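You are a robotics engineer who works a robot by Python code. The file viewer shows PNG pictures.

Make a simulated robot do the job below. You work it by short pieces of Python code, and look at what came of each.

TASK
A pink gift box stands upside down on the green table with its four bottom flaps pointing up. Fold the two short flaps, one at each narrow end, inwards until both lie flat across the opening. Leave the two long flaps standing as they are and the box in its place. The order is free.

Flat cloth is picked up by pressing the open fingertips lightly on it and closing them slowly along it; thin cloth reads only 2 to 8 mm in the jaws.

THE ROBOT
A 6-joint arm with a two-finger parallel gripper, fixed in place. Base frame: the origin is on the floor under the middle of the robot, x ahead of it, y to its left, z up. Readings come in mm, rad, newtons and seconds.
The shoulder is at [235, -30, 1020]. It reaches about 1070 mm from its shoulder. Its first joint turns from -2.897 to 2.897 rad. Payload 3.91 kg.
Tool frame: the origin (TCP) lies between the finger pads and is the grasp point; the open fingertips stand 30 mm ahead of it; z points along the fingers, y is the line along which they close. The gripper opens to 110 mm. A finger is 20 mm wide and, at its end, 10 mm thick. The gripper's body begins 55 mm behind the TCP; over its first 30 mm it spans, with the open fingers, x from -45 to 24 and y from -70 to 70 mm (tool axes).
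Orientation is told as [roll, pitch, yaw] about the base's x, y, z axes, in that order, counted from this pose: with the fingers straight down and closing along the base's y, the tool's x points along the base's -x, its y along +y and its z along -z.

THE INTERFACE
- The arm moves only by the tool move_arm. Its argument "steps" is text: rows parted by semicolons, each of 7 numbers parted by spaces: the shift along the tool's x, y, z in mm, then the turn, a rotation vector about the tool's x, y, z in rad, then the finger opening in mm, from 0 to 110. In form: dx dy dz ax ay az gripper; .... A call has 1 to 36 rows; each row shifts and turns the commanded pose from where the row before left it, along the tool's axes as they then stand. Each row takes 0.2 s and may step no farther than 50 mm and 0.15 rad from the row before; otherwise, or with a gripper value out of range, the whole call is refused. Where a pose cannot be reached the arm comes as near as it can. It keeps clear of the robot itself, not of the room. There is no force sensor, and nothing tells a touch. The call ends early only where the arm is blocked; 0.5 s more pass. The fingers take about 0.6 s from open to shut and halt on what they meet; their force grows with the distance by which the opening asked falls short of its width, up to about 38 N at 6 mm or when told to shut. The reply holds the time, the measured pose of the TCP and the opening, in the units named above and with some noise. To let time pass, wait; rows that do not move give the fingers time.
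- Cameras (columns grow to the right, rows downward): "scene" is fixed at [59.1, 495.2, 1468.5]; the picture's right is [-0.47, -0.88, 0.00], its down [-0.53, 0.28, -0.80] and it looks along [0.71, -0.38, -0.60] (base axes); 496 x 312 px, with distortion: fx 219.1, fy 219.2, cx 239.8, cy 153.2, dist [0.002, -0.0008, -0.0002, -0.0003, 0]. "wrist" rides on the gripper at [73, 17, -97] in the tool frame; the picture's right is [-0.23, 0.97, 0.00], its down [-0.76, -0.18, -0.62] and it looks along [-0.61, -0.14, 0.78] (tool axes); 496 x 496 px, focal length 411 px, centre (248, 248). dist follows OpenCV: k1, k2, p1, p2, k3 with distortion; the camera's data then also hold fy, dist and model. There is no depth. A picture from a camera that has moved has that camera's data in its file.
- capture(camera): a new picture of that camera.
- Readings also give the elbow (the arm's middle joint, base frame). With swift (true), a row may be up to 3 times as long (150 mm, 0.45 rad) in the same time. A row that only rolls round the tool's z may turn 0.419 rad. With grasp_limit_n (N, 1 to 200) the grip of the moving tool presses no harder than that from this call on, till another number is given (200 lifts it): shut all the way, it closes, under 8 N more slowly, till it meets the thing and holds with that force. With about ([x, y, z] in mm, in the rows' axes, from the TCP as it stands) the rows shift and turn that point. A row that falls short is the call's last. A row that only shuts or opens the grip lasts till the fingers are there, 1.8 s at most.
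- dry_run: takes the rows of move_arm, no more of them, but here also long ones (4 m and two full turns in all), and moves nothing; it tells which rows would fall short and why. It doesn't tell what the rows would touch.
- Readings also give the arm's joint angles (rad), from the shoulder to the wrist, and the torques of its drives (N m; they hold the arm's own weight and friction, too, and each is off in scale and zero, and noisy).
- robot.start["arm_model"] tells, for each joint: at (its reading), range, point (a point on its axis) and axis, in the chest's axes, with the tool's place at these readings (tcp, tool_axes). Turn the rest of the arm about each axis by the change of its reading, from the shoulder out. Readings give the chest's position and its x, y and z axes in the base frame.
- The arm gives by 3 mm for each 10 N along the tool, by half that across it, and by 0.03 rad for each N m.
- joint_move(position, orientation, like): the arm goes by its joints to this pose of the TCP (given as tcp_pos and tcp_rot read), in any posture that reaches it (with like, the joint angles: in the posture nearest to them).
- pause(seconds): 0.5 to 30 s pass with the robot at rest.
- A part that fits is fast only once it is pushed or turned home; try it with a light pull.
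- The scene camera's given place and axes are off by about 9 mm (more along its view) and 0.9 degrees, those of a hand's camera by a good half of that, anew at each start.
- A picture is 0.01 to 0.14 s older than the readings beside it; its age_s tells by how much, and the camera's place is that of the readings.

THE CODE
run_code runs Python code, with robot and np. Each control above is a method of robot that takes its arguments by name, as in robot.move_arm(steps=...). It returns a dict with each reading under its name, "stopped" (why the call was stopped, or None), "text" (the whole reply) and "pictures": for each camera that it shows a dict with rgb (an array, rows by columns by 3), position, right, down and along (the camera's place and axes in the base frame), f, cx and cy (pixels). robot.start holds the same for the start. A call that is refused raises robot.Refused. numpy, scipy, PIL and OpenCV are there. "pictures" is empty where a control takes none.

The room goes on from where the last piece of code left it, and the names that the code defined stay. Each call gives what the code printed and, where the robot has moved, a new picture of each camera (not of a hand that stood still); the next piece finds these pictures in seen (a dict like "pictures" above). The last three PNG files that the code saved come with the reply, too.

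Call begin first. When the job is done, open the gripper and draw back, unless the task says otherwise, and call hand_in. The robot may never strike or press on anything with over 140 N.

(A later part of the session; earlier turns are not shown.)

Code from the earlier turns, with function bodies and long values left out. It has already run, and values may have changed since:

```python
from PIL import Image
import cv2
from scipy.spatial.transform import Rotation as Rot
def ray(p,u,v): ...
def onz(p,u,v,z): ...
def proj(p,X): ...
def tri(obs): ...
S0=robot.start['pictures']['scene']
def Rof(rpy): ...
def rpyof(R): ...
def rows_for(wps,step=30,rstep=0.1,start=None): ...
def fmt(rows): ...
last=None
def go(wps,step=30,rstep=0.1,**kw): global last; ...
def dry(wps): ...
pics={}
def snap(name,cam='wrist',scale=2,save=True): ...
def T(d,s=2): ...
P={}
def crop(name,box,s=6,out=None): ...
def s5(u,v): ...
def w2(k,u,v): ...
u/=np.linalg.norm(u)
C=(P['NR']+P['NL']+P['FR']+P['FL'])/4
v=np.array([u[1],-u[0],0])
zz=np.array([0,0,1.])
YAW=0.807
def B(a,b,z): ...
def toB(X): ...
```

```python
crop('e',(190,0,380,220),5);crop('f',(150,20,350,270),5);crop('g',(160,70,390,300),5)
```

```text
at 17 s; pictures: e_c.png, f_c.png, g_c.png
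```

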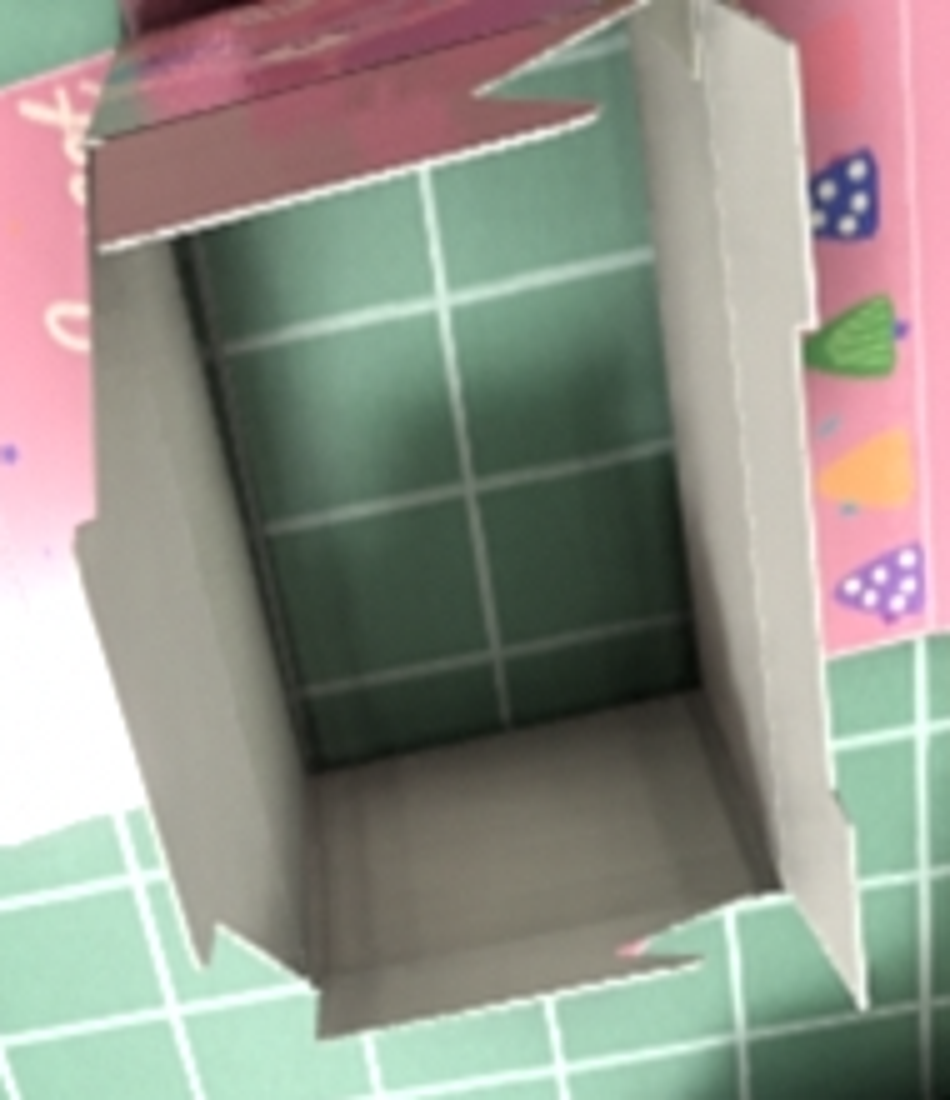

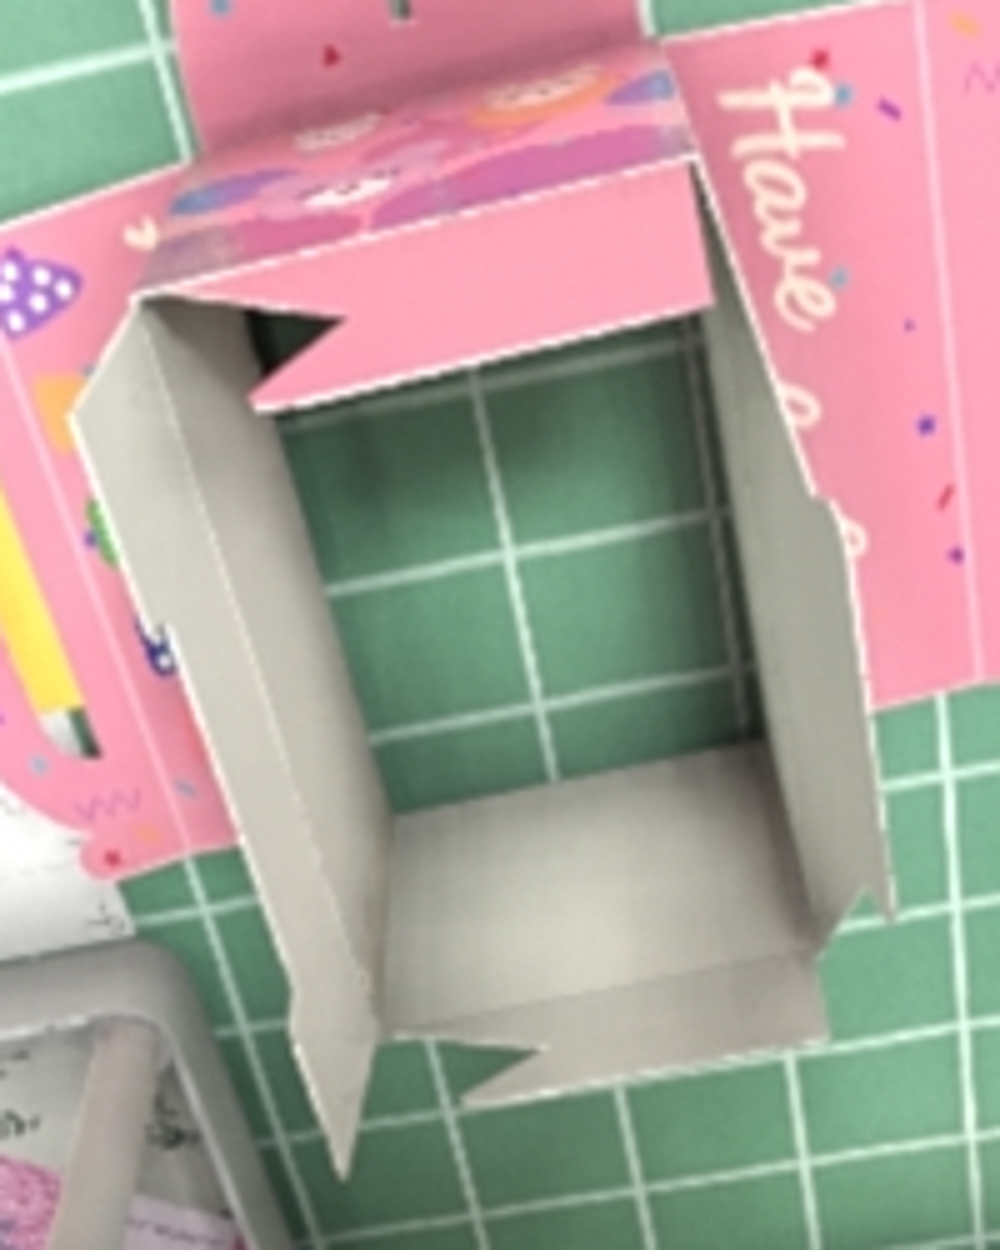

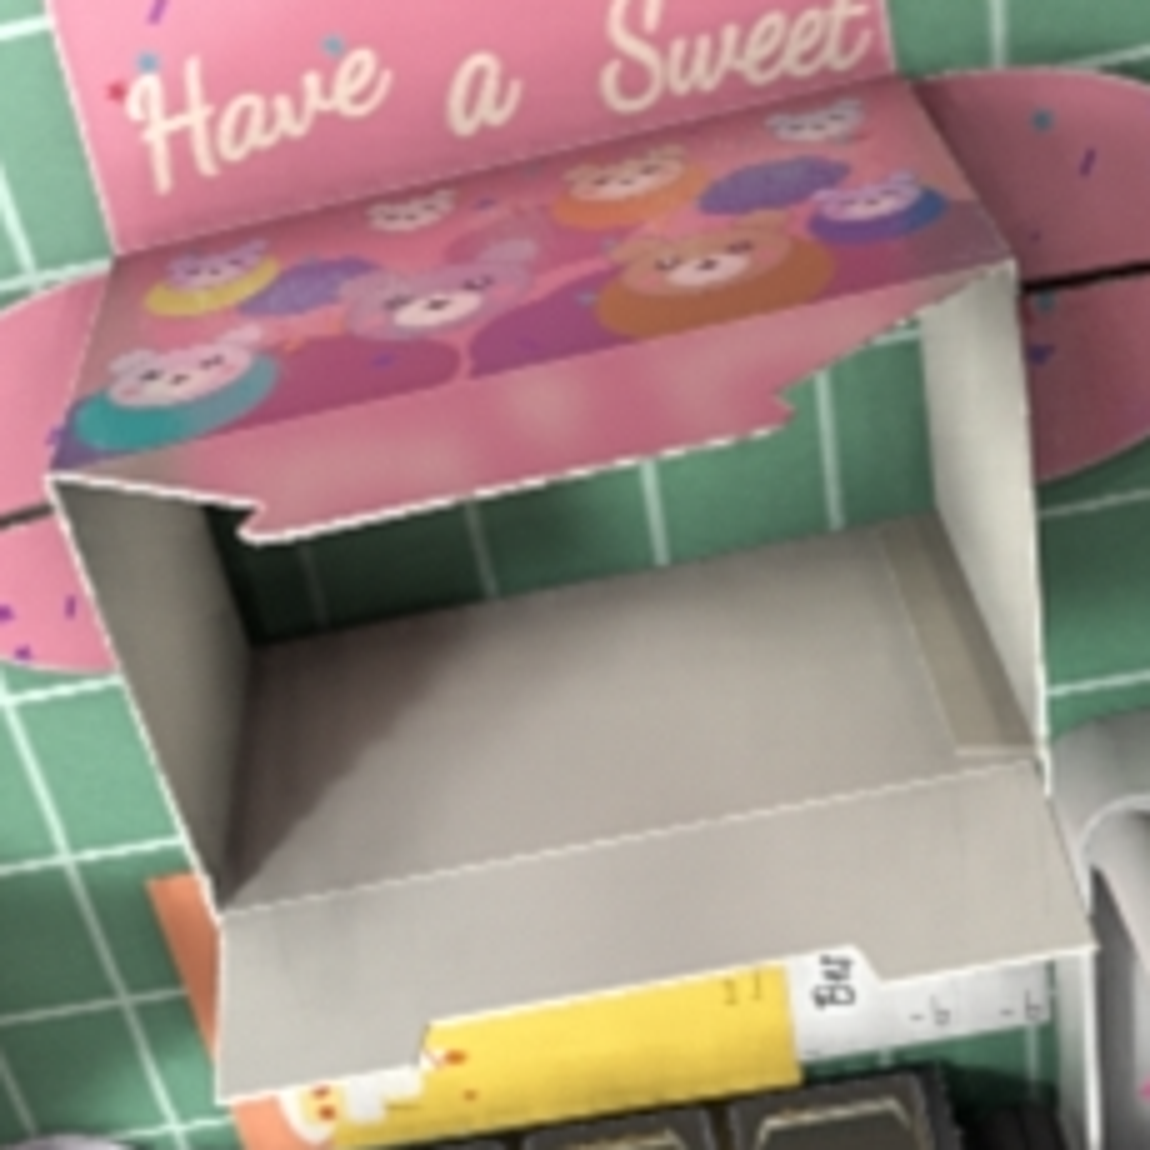

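```python
from scipy.optimize import least_squares
obs=[]
def add(k,off,s,**pts):
    for n,(a,b) in pts.items(): obs.append((k,n,off[0]+a/s,off[1]+b/s))
add('a',(190,120),5,NL=(88,610),NR=(593,232),FL=(338,822),FR=(828,498),tFL=(358,957),tFR=(872,642),bNR=(555,62),bNL=(110,405),bFL=(333,598),sRn=(595,350),sRf=(783,552),sRk=(748,462),sLn=(115,692),sLf=(318,856),sLk=(272,792))
add('b',(140,30),5,NL=(108,710),NR=(692,172),FL=(425,980),FR=(993,547),tFL=(438,1128),tFR=(1045,690),bNR=(668,52),bNL=(165,522),bFL=(442,770),sRn=(680,280),sRf=(934,581),sRk=(893,472),sLn=(120,775),sLf=(382,1000),sLk=(333,932))
add('e',(190,0),5,NR=(92,142),NL=(313,985),FL=(782,888),tFL=(865,1008),tFR=(795,45),bFL=(700,688),bNL=(312,772),sRn=(100,250),sRf=(600,113),sRk=(475,95),sLn=(318,1038),sLf=(705,962),sLk=(617,953),tNL=(205,966),tNR=(77,538))
add('f',(150,20),5,NL=(695,158),FL=(137,297),NR=(815,952),FR=(380,1030),tFL=(73,415),tFR=(343,1180),bNL=(660,42),sLn=(713,302),sLf=(252,410),sLk=(345,318),sRn=(828,1040),sRf=(460,1105),sRk=(540,1052),tNL=(836,510),tNR=(893,918))
add('g',(160,70),5,NL=(50,478),NR=(1012,260),FL=(222,915),FR=(1042,760),tFL=(220,1102),tFR=(1095,945),bNR=(900,78),bNL=(115,255),bFL=(252,645),tNL=(248,542),tNR=(785,427))
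add('c',(0,0),2,NL=(411,369),NR=(733,298),FL=(466,515),FR=(744,458),bNR=(697,226),bFL=(464,418),tFL=(464,574),tFR=(757,525),tNL=(486,398),tNR=(660,361))
add('d',(0,0),2,NL=(310,168),NR=(684,75),FL=(382,362),FR=(703,292),bNR=(648,33),bFL=(398,282),tFL=(375,425),tFR=(717,353))
names=sorted({o[1] for o in obs});ks=sorted({o[0] for o in obs})
def corr(p,m,e=np.zeros(6)):
    M=np.stack([p['right'],p['down'],p['along']],1)
    M2=M@Rot.from_rotvec(m[3:6]+e[3:6]).as_matrix()
    q=dict(p);q['position']=p['position']+M@(m[:3]+e[:3]);q['right'],q['down'],q['along']=M2.T
    return q
X0=np.array([tri([(pics[k],a,b) for k,n2,a,b in obs if n2==n])[0] for n in names])
def res(x):
    m=x[:6];E=x[6:6+6*len(ks)].reshape(-1,6);X=x[6+6*len(ks):].reshape(-1,3)
    cams={k:corr(pics[k],m,E[i]) for i,k in enumerate(ks)}
    r=[(proj(cams[k],X[names.index(n)])-[a,b])/0.6 for k,n,a,b in obs]
    return np.concatenate(r+[m[:3]/4,m[3:]/0.008,(E[:,:3]/0.6).ravel(),(E[:,3:]/0.002).ravel()])
s=least_squares(res,np.concatenate([np.zeros(6+6*len(ks)),X0.ravel()]),loss='soft_l1')
MNT=s.x[:6];print(MNT[:3],np.degrees(MNT[3:]),np.sqrt(np.mean(s.fun[:2*len(obs)]**2))*.6)
Q=dict(zip(names,s.x[6+6*len(ks):].reshape(-1,3)))
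u=(Q['NR']-Q['NL']+Q['FR']-Q['FL']);u[2]=0;u/=np.linalg.norm(u);YAW=np.arctan2(-u[0],u[1]);v=np.array([u[1],-u[0],0])
C=(Q['NR']+Q['NL']+Q['FR']+Q['FL'])/4;print(C,YAW)
for n in names: print(n,toB(Q[n]))
```

```text
[-1.04 -0.44 -0.25] [0.08 0.19 0.04] 0.567885657330779
[729.32 423.95 804.66] 0.8064775831946926
FL [-63.97  38.79 805.42]
FR [ 64.14  38.49 804.77]
NL [-64.49 -38.79 804.35]
NR [ 64.32 -38.49 804.08]
bFL [-64.24  38.49 725.84]
bNL [-64.3  -39.45 726.71]
bNR [ 64.49 -38.25 727.45]
sLf [-55.51  22.04 835.68]
sLk [-59.5   10.48 822.18]
sLn [-55.32 -36.8  835.49]
sRf [ 58.46  22.16 835.4 ]
sRk [ 61.34   9.44 822.43]
sRn [ 58.44 -36.8  837.52]
tFL [-62.74  42.61 844.69]
tFR [ 61.66  42.7  844.14]
tNL [-31.33 -46.96 850.4 ]
tNR [ 29.81 -47.08 850.6 ]
at 17 s; pictures: none, as the robot has not moved
```

```python
r=robot.capture(camera='wrist');p=corr(r['pictures']['wrist'],MNT);Rm=Rof(r['tcp_rot']);pm=np.array(r['tcp_pos'])
def toolray(p,Rm,pm,a,b):
    o,d=ray(p,a,b);return Rm.T@(o-pm),Rm.T@d
for (a,b,y) in [(834,283,55),(830,385,55),(180,416,-55),(224,493,-55)]:
    o,d=toolray(p,Rm,pm,a/2,b/2);print(o+d*(y-o[1])/d[1])
Rd=Rof([0,0,YAW])
go([(B(-70,-7,920),Rd,0)]);robot.pause(seconds=0.5);snap('h');
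```

```text
Traceback (most recent call last):
  File "code10", line 2, in <module>
    r=robot.capture(camera='wrist');p=corr(r['pictures']['wrist'],MNT);Rm=Rof(r['tcp_rot']);pm=np.array(r['tcp_pos'])
                                                                              ~^^^^^^^^^^^
KeyError: 'tcp_rot'
at 17 s; pictures: none, as the robot has not moved
```

```python
p=corr(pics['g'],MNT);Rm=Rof(last['tcp_rot']);pm=np.array(last['tcp_pos'])
def toolray(p,Rm,pm,a,b):
    o,d=ray(p,a,b);return Rm.T@(o-pm),Rm.T@d
for (a,b,y) in [(834,283,55),(830,385,55),(180,416,-55),(224,493,-55)]:
    o,d=toolray(p,Rm,pm,a/2,b/2);print(o+d*(y-o[1])/d[1])
Rd=Rof([0,0,YAW])
go([(B(-70,-7,920),Rd,0)]);r=robot.pause(seconds=0.5);print(r['text']);snap('h');
```

```text
[ 4.39 55.   29.14]
[-15.69  55.    29.8 ]
[  9.71 -55.    19.74]
[ -7.53 -55.    20.08]
t 18.2 cmd [775.01 370.46 920.  ] [0.   0.   0.81] meas [774.4, 368.8, 919.3] [0.007, -0.001, 0.806] g 0.0 q [-0.634, 0.653, 0.0, 1.525, 0.009, 0.962, -0.176]
time_s: 18.7
tcp_pos: [774.2, 368.8, 919.5]
tcp_rot: [0.005, -0.004, 0.804]
gripper_width: 0.0
joint angles: [-0.634, 0.653, 0.0, 1.527, 0.007, 0.958, -0.175]
joint torques: [0.21, -29.78, -0.04, -9.82, 0.04, -0.1, -0.04]
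elbow: [472.8, 145.1, 1338.0]
chest position: [235.3, -0.2, 1019.0]
chest axes: [[1.0, 0.0, -0.0001], [0.0, 1.0, -0.0001], [0.0001, 0.0001, 1.0]]
at 19 s; pictures: scene, wrist, h.png
```

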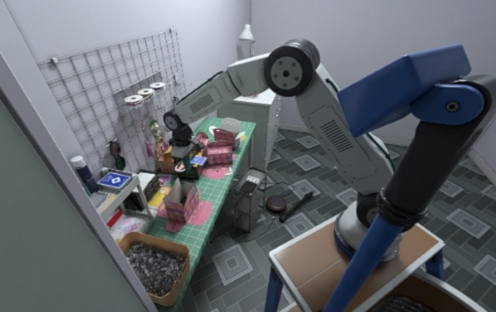

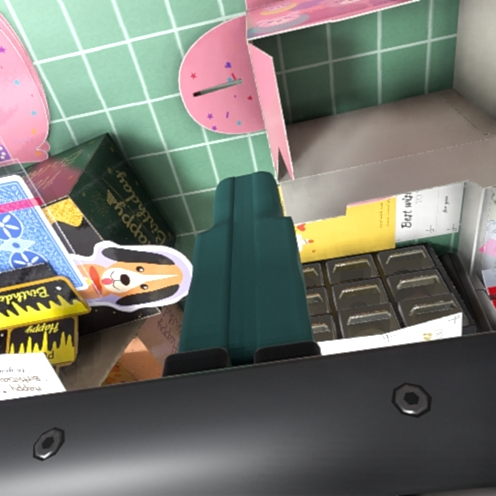

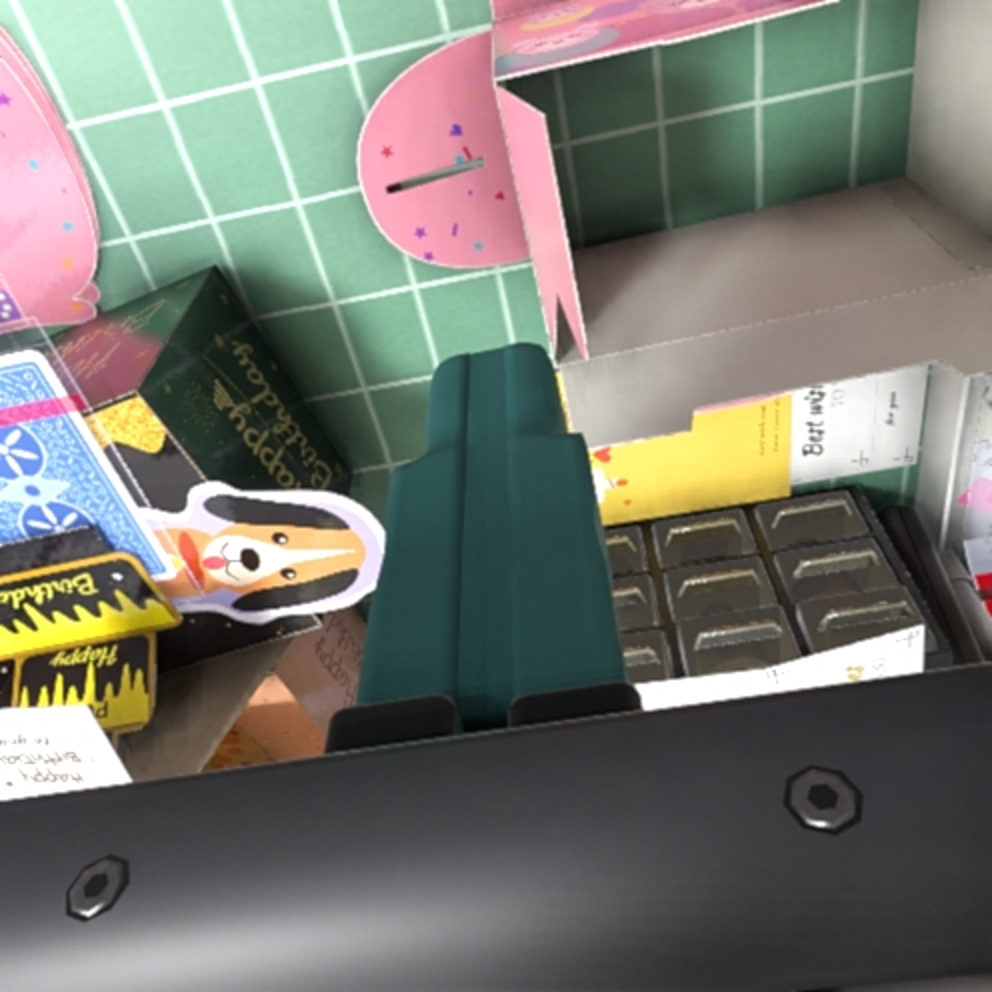

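```python
p=corr(pics['h'],MNT);Rm=Rof(r['tcp_rot']);pm=np.array(r['tcp_pos'])
for (a,b) in [(437,362),(545,345),(490,349),(392,468),(582,435),(425,455),(563,434),(360,705),(625,680)]:
    o,d=toolray(p,Rm,pm,a/2,b/2);print(o+d*(10-o[0])/d[0])
ZR=804.6
def tipB(r):
    return toB(np.array(r['tcp_pos'])+Rof(r['tcp_rot'])@[0,0,30])-[0,0,ZR]
def W(uc,h,vc=-7,g=None,R=None): 
    R=Rd if R is None else R
    return (B(uc,vc,ZR+h)-R@[0,0,30],R,g)
def overlay(name,extra=[],s=2):
    p=corr(pics[name],MNT);im=cv2.resize(pics[name]['rgb'],None,fx=s,fy=s,interpolation=cv2.INTER_CUBIC).copy()
    for n,X in Q.items():
        a=proj(p,X)*s;cv2.circle(im,(int(round(a[0])),int(round(a[1]))),3,(0,0,255),-1)
    for X in extra:
        a=proj(p,X)*s;cv2.circle(im,(int(round(a[0])),int(round(a[1]))),3,(255,255,0),-1)
    Image.fromarray(im).save(name+'.png')
r=go([W(-74,45)],step=20);print(tipB(r))
r=go([W(-74,27)],step=6);print(tipB(r))
snap('i');overlay('i')
```

```text
[10.   -8.99 21.38]
[10.    8.82 19.65]
[10.   -0.13 22.07]
[ 10.   -13.87  -6.13]
[10.   12.47 -6.82]
[10.   -9.27 -4.52]
[10.    9.99 -5.76]
[ 10.   -13.19 -45.92]
[ 10.    13.04 -47.61]
t 19.6 cmd [777.9  367.69 879.6 ] [0.   0.   0.81] meas [780.1, 365.1, 880.9] [0.005, -0.004, 0.804] g 0.0 q [-0.627, 0.703, 0.0, 1.539, 0.007, 0.895, -0.182]
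[-77.23  -7.22  46.3 ]
t 20.6 cmd [777.9  367.69 861.6 ] [0.   0.   0.81] meas [779.6, 365.7, 863.3] [0.005, -0.004, 0.804] g 0.0 q [-0.627, 0.728, 0.0, 1.543, 0.007, 0.867, -0.183]
[-76.46  -7.14  28.7 ]
at 21 s; pictures: scene, wrist, i.png
```

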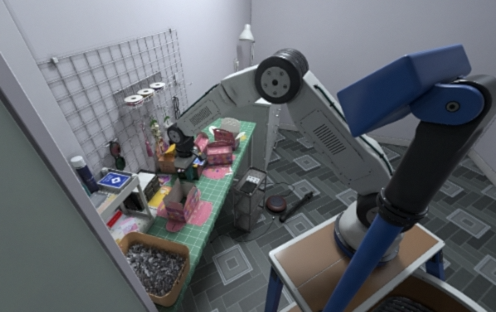

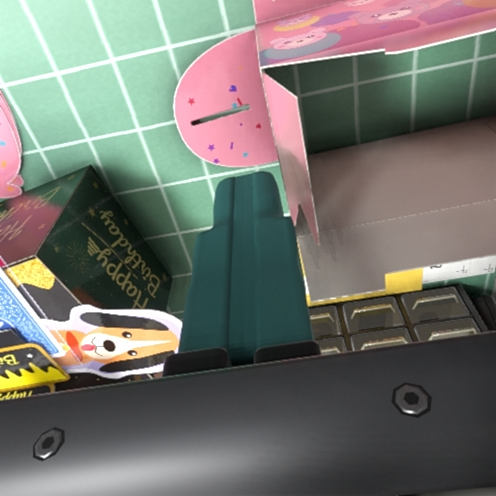

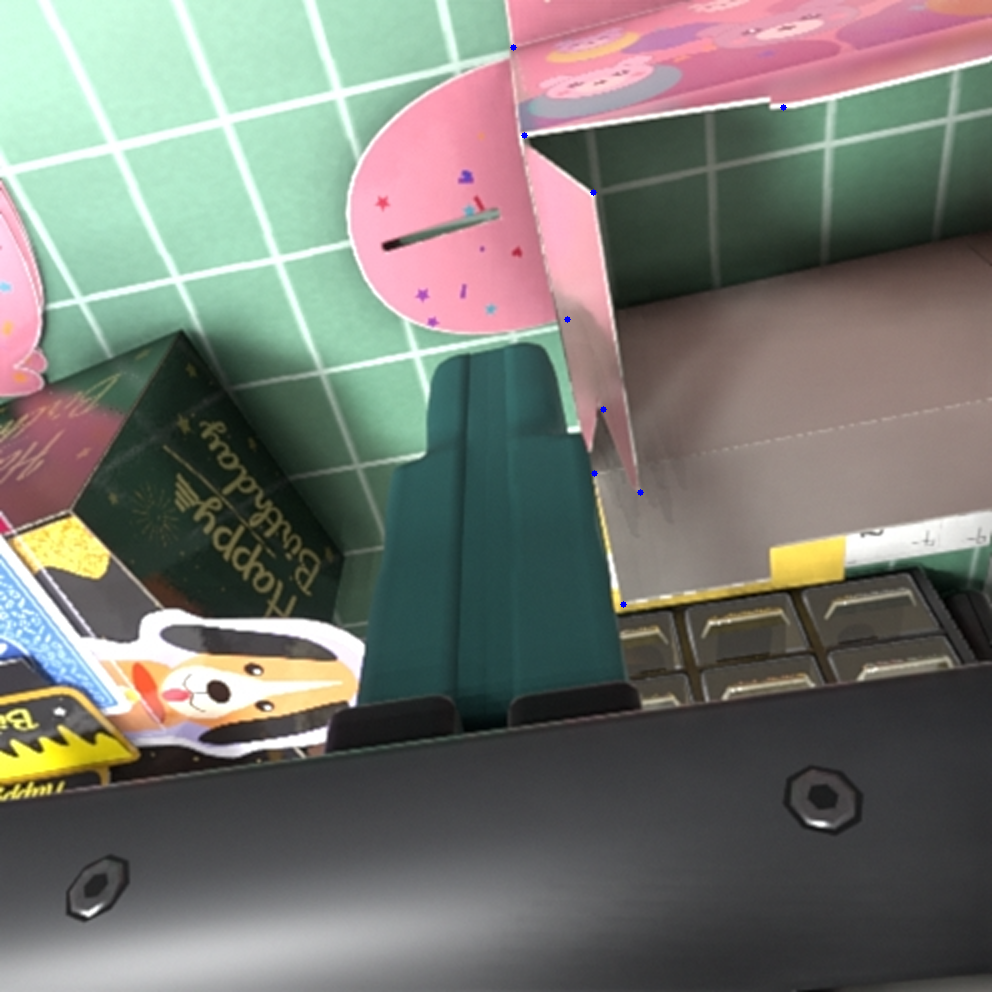

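```python
def arc(side,th,rr):
    t=np.radians(th);return W(side*(64.3-rr*np.sin(t)+9),rr*np.cos(t))
r=go([W(-67,26),arc(-1,20,26.5),arc(-1,30,25),arc(-1,45,23)],step=2);print(tipB(r))
snap('j');overlay('j')
```

```text
t 23.7 cmd [765.65 379.43 850.86] [0.   0.   0.81] meas [767.0, 378.7, 851.9] [0.005, -0.004, 0.804] g 0.0 q [-0.653, 0.737, 0.0, 1.557, 0.007, 0.845, -0.157]
[-58.36  -6.47  17.3 ]
at 24 s; pictures: scene, wrist, j.png
```

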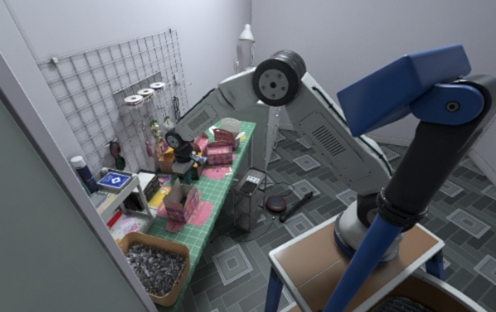

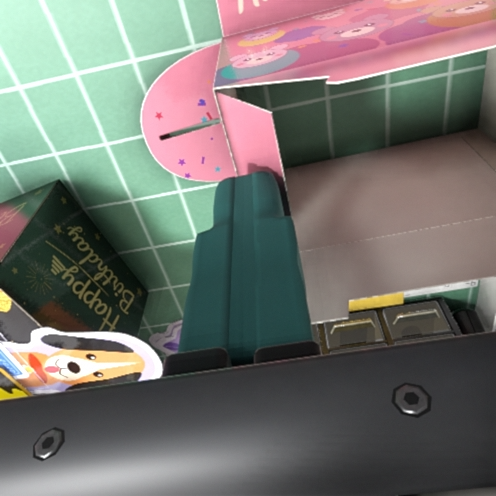

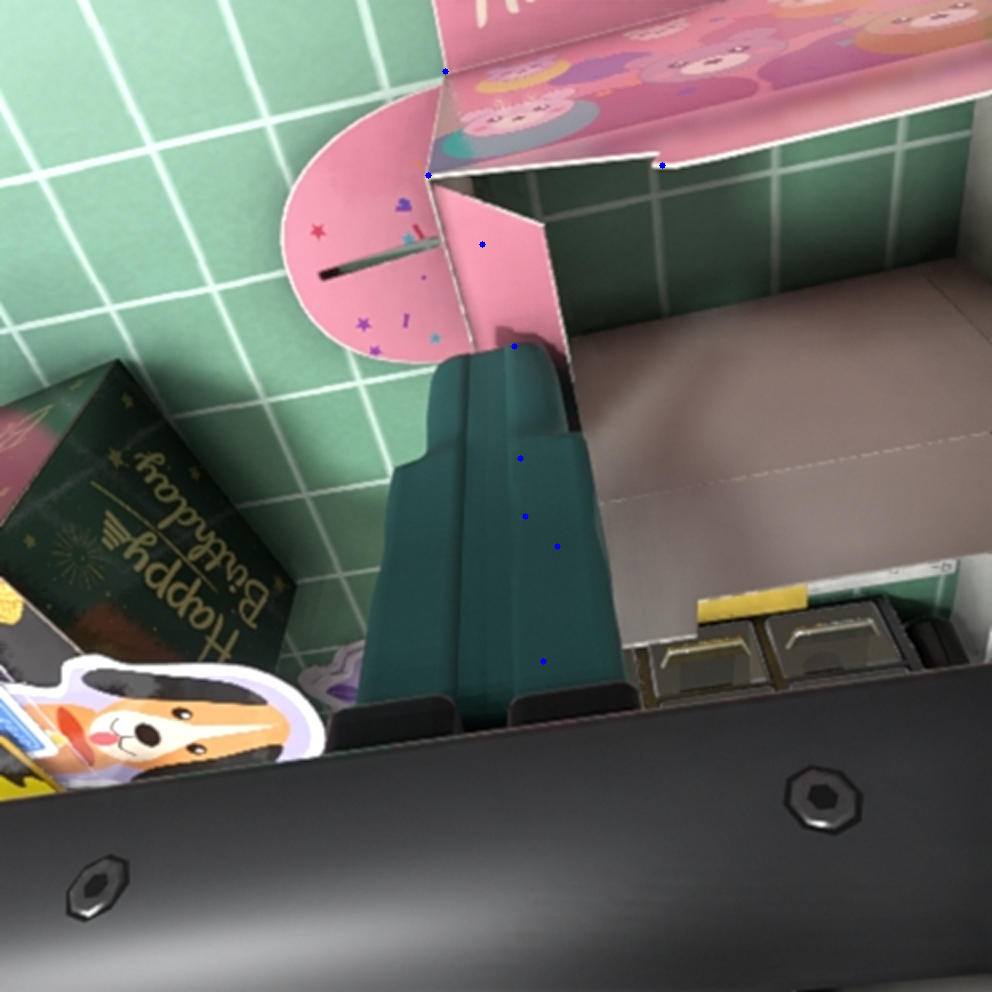

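```python
def flapPt(side,th,rr=32.5,vv=-36.8):
    t=np.radians(th);return B(side*(64.3-rr*np.sin(t)),vv,ZR+rr*np.cos(t))
def ang(name,side,a,b,s=2,vv=-36.8):
    p=corr(pics[name],MNT);ths=np.arange(0,170,.5)
    e=[np.linalg.norm(proj(p,flapPt(side,t,vv=vv))-[a/s,b/s]) for t in ths];i=np.argmin(e);return ths[i],e[i]
print(ang('j',-1,544,225))
r=go([arc(-1,60,24),arc(-1,72,27),W(-42,5),W(-41,0)],step=2);print(tipB(r))
snap('k');overlay('k',[flapPt(-1,t) for t in range(60,150,10)])
```

```text
(np.float64(33.0), np.float64(2.3841764863473776))
t 27.0 cmd [754.07 390.53 834.6 ] [0.   0.   0.81] meas [755.6, 389.4, 836.0] [0.005, -0.005, 0.804] g 0.0 q [-0.677, 0.756, 0.0, 1.567, 0.007, 0.813, -0.134]
[-42.73  -6.61   1.4 ]
at 27 s; pictures: scene, wrist, k.png
```

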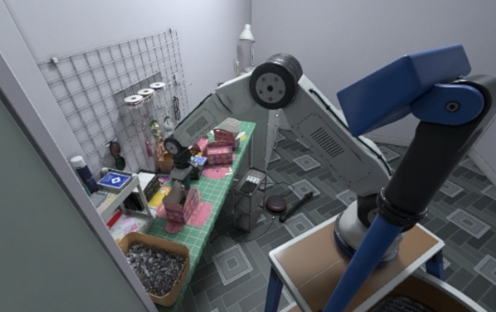

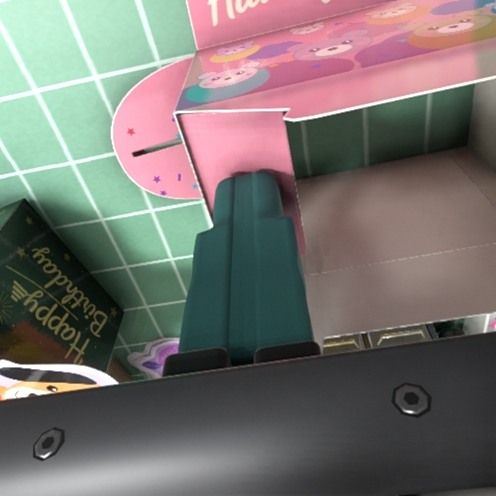

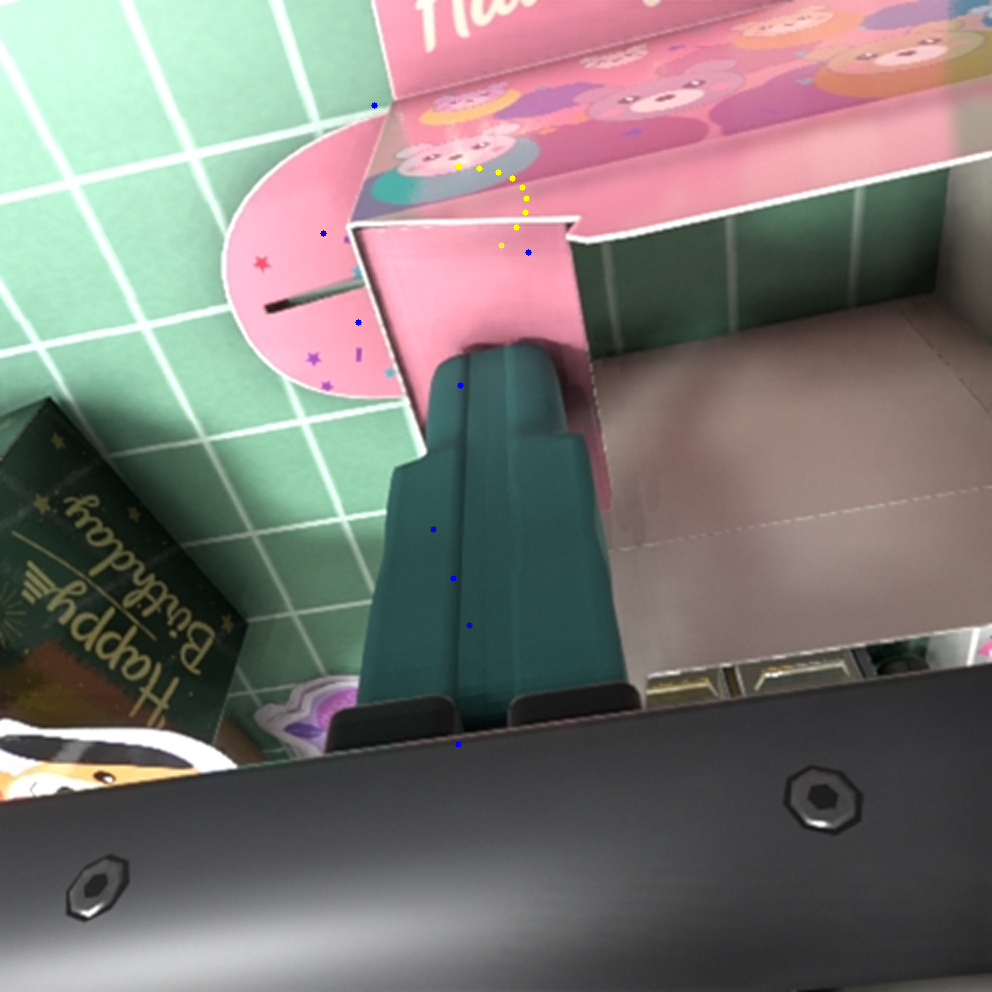

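```python
r=go([W(-41,12),W(-41,45)],step=5);print(tipB(r))
go([W(-10,80,vc=-30)],step=20);robot.pause(seconds=1)
snap('l');overlay('l')
```

```text
t 29.3 cmd [754.07 390.53 879.6 ] [0.   0.   0.81] meas [755.4, 389.6, 879.5] [0.005, -0.004, 0.804] g 0.0 q [-0.675, 0.695, 0.0, 1.559, 0.007, 0.885, -0.133]
[-42.45  -6.63  44.9 ]
t 30.3 cmd [715.78 395.38 914.6 ] [0.   0.   0.81] meas [717.5, 395.0, 913.8] [0.001, 0.0, 0.805] g 0.0 q [-0.723, 0.602, 0.0, 1.63, 0.0, 0.911, -0.084]
at 31 s; pictures: scene, wrist, l.png
```

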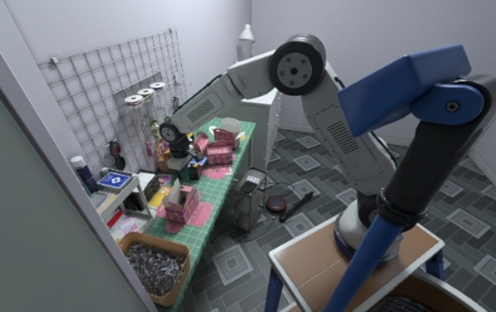

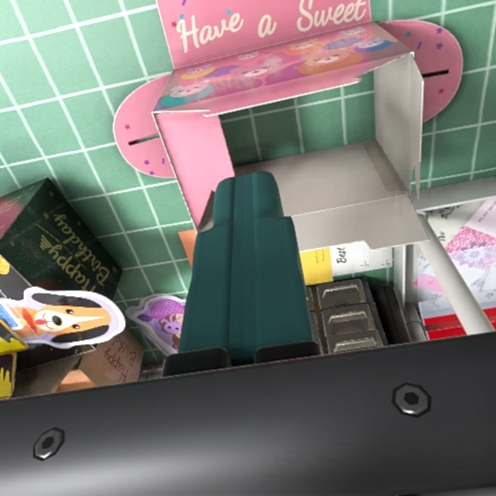

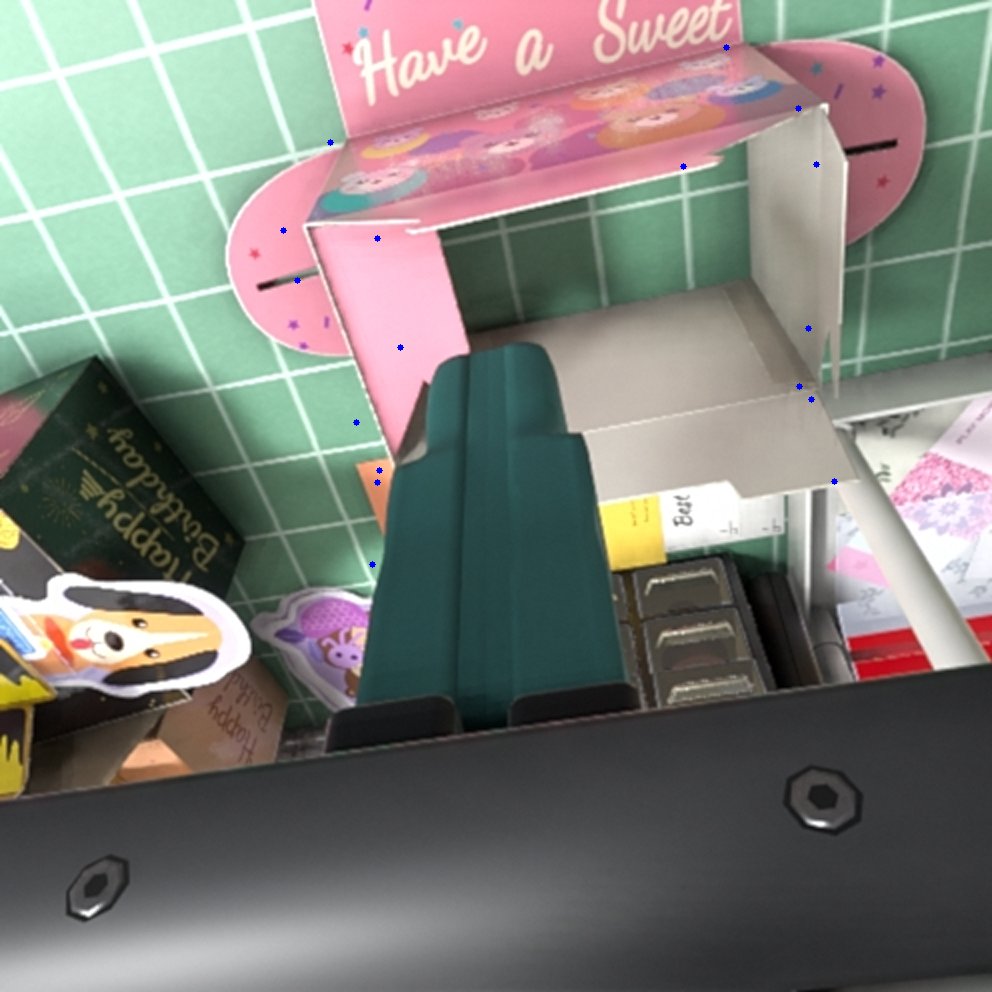

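```python
C0=C.copy();YAW0=YAW;QB={n:toB(X) for n,X in Q.items()}
def setbox(cx,cy,yaw):
    global C,YAW,u,v,Q,Rd
    C=np.array([cx,cy,ZR]);YAW=yaw;u=np.array([-np.sin(yaw),np.cos(yaw),0]);v=np.array([u[1],-u[0],0])
    Q={n:B(*x) for n,x in QB.items()};Rd=Rof([0,0,YAW])
def fitbox(ob,s=2):
    def f(x):
        setbox(*x);return np.concatenate([proj(corr(pics[k],MNT),Q[n])-[a/s,b/s] for k,n,a,b in ob])
    s_=least_squares(f,[C[0],C[1],YAW],x_scale=[1,1,.01]);setbox(*s_.x)
    print('shift',(C-C0)@u,(C-C0)@v,'turn deg',np.degrees(YAW-YAW0),'res',s_.fun)
fitbox([('l','NL',306,226),('l','NR',826,104),('l','bNL',349,138),('l','bNR',745,42),('l','FR',820,389),('l','tFR',859,480)])
def angEdge(name,side,pts,s=2):
    p=corr(pics[name],MNT);ths=np.arange(0,170,.5);E=[]
    for t in ths:
        a=proj(p,flapPt(side,t,vv=-36.8));b=proj(p,flapPt(side,t,vv=22));d=(b-a)/np.linalg.norm(b-a)
        E.append(np.mean([abs(d[0]*(q[1]/s-a[1])-d[1]*(q[0]/s-a[0])) for q in pts]))
    E=np.array(E);return [(ths[i],round(E[i],2)) for i in range(1,len(E)-1) if E[i]<=E[i-1] and E[i]<=E[i+1]]
print(angEdge('l',-1,[(441,232),(469,350)]))
go([W(60,80,vc=-30)],step=30)
snap('m');overlay('m',[flapPt(-1,t,vv=22) for t in range(50,130,10)])
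```

```text
shift 6.2033176242543195 0.5176228327541819 turn deg -0.23948718587541176 res [ 0.38 -0.19 -0.34  0.62 -0.36  0.19  0.85  1.36  0.06 -2.21 -0.49 -0.49]
[(np.float64(96.0), np.float64(1.04)), (np.float64(100.5), np.float64(1.04))]
t 32.4 cmd [661.23 448.77 914.6 ] [0.  0.  0.8] meas [662.7, 447.8, 916.3] [0.001, 0.002, 0.805] g 0.0 q [-0.84, 0.599, 0.0, 1.635, 0.0, 0.909, 0.035]
at 32 s; pictures: scene, wrist, m.png
```

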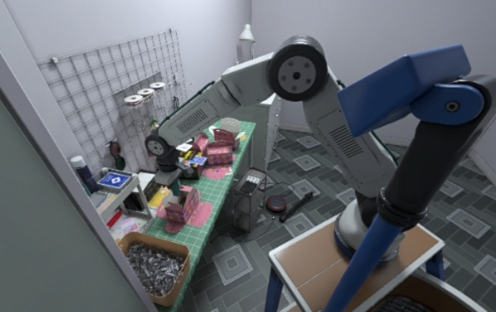

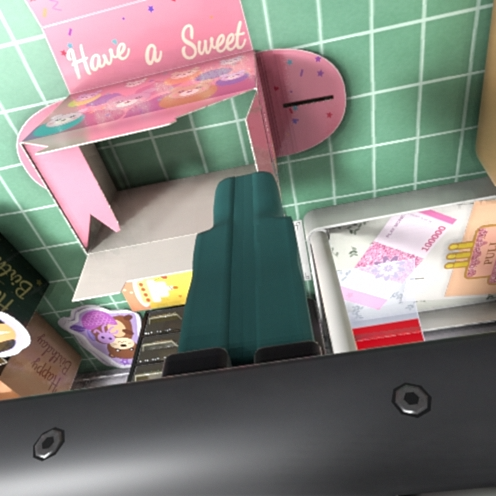

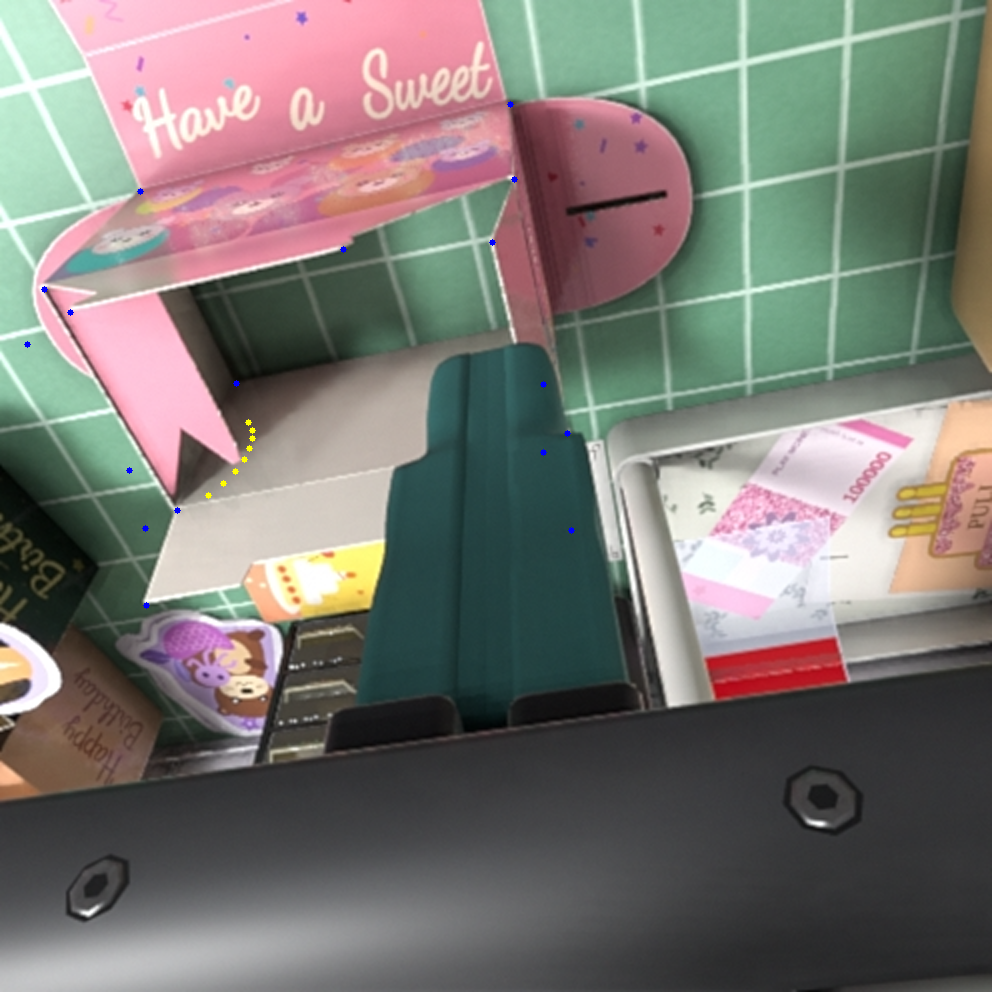

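```python
print(ang('m',-1,238,464,vv=22),ang('k',-1,610,508,vv=22),angEdge('m',-1,[(160,293),(238,464)]),angEdge('k',-1,[(566,240),(610,508)]))
print('shelf corner in box axes',toB([732.94,554.35,943.58]))
crop('m',(10,110,160,280),6)
go([W(10,110,vc=-70,g=110)],step=30);robot.pause(seconds=0.5)
snap('n');overlay('n',[flapPt(-1,t,vv=22) for t in range(50,130,10)])
```

```text
(np.float64(75.0), np.float64(0.9749360268618696)) (np.float64(76.5), np.float64(4.299466337499808)) [(np.float64(81.5), np.float64(2.25)), (np.float64(153.5), np.float64(2.25))] [(np.float64(71.5), np.float64(1.12)), (np.float64(107.5), np.float64(1.12))]
shelf corner in box axes [ 81.83  95.75 943.58]
t 33.6 cmd [669.38 385.26 944.6 ] [0.  0.  0.8] meas [671.3, 382.9, 945.1] [0.004, -0.002, 0.8] g 110.0 q [-0.757, 0.482, 0.0, 1.752, 0.005, 0.906, -0.045]
at 34 s; pictures: scene, wrist, m_c.png, n.png
```

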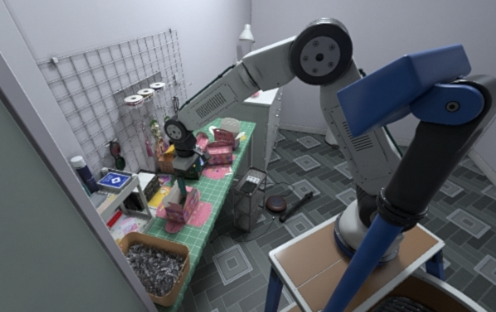

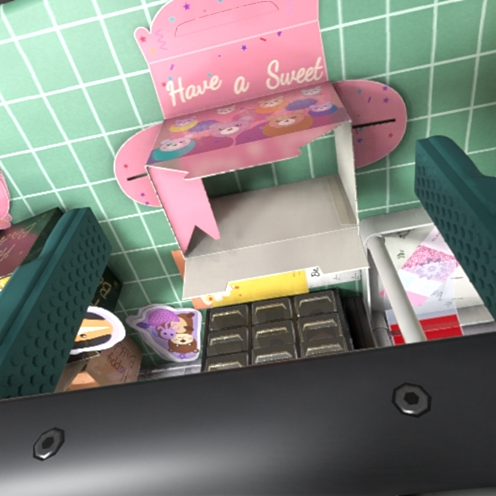

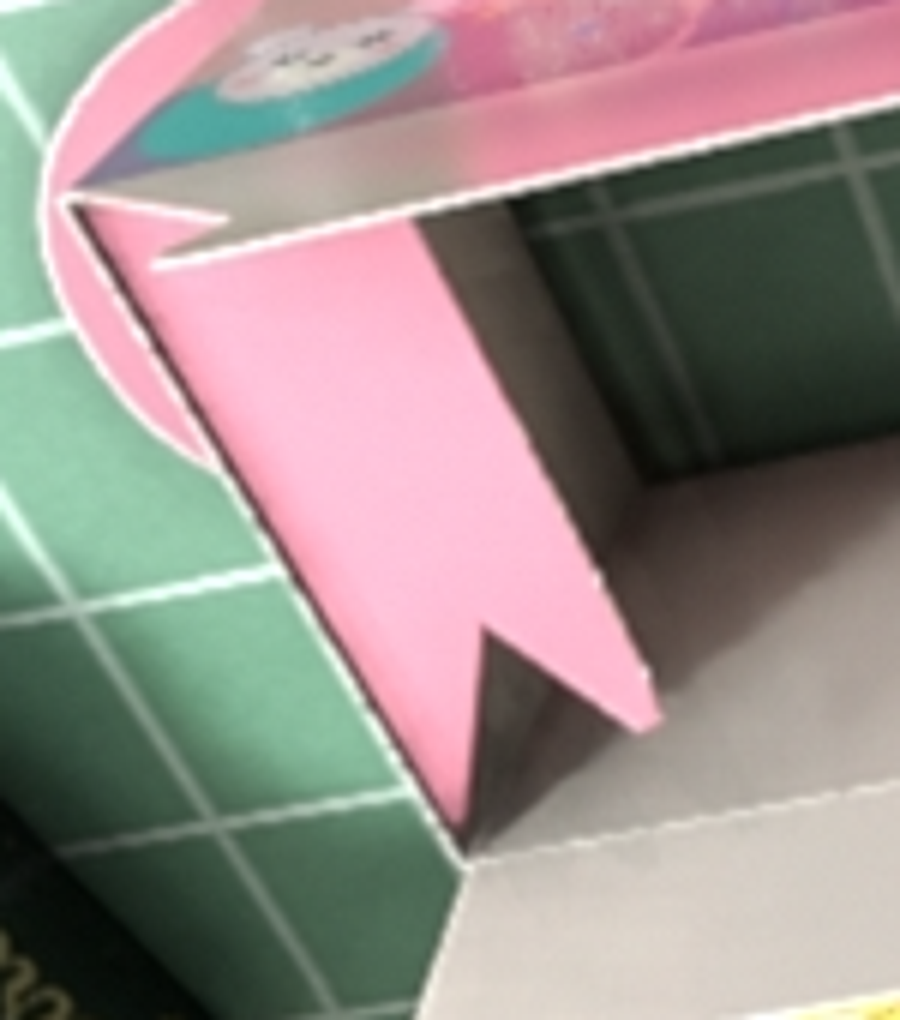

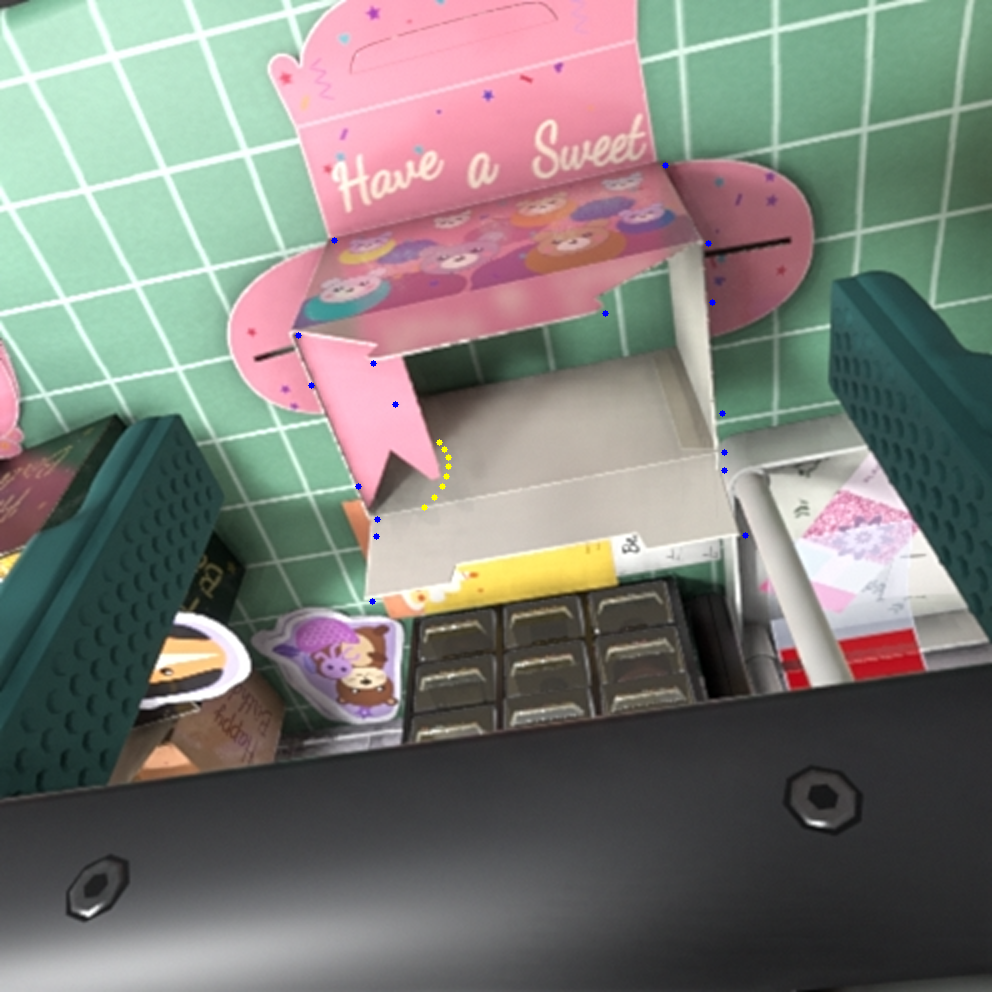

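```python
go([W(76,80,g=0)],step=25);robot.pause(seconds=0.5)
r=go([W(76,45)],step=15);print(tipB(r))
r=go([W(76,26)],step=6);print(tipB(r))
snap('o');overlay('o')
```

```text
t 35.5 cmd [665.72 476.43 914.6 ] [0.  0.  0.8] meas [666.9, 475.0, 914.7] [0.002, -0.002, 0.798] g 0.0 q [-0.862, 0.646, 0.0, 1.552, 0.002, 0.942, 0.065]
t 37.1 cmd [665.72 476.43 879.6 ] [0.  0.  0.8] meas [668.3, 474.9, 880.5] [0.002, -0.002, 0.798] g 0.0 q [-0.862, 0.689, 0.0, 1.564, 0.002, 0.887, 0.063]
[73.14 -6.24 45.9 ]
t 38.2 cmd [665.72 476.43 860.6 ] [0.  0.  0.8] meas [668.2, 475.5, 860.9] [0.002, 0.0, 0.798] g 0.0 q [-0.862, 0.716, 0.0, 1.569, 0.002, 0.855, 0.063]
[73.63 -5.94 26.3 ]
at 38 s; pictures: scene, wrist, o.png
```

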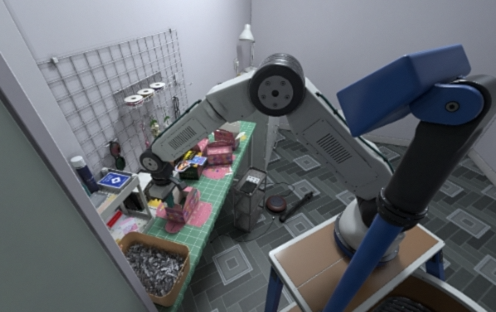

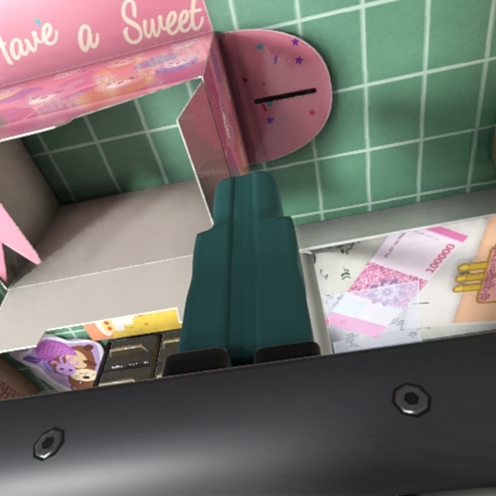

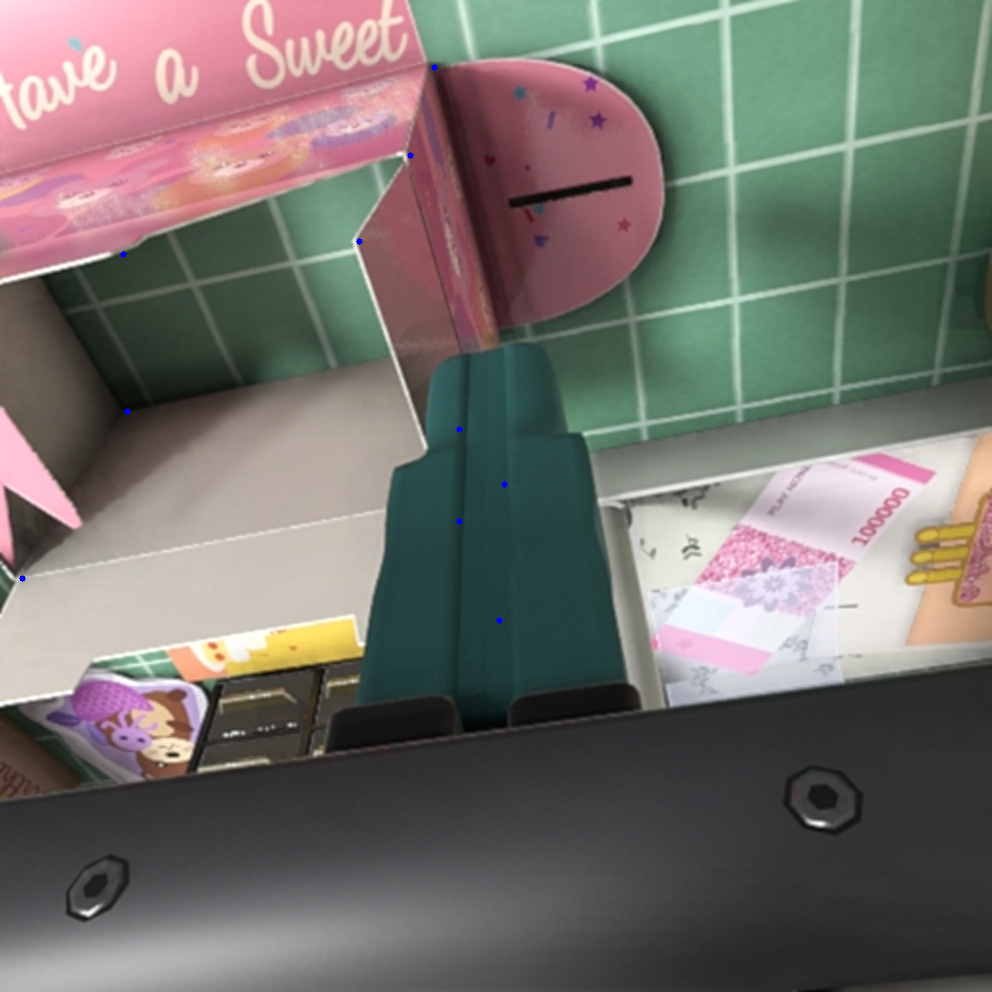

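```python
r=go([W(70,26),arc(1,20,26),arc(1,30,25),arc(1,45,23.5),arc(1,60,23)],step=2);print(tipB(r))
snap('p');overlay('p',[flapPt(1,t) for t in range(30,100,10)])
```

```text
t 41.9 cmd [681.98 460.71 846.1 ] [0.  0.  0.8] meas [684.6, 460.2, 846.5] [0.002, -0.002, 0.798] g 0.0 q [-0.827, 0.735, 0.0, 1.578, 0.002, 0.829, 0.028]
[51.2  -5.48 11.9 ]
at 42 s; pictures: scene, wrist, p.png
```

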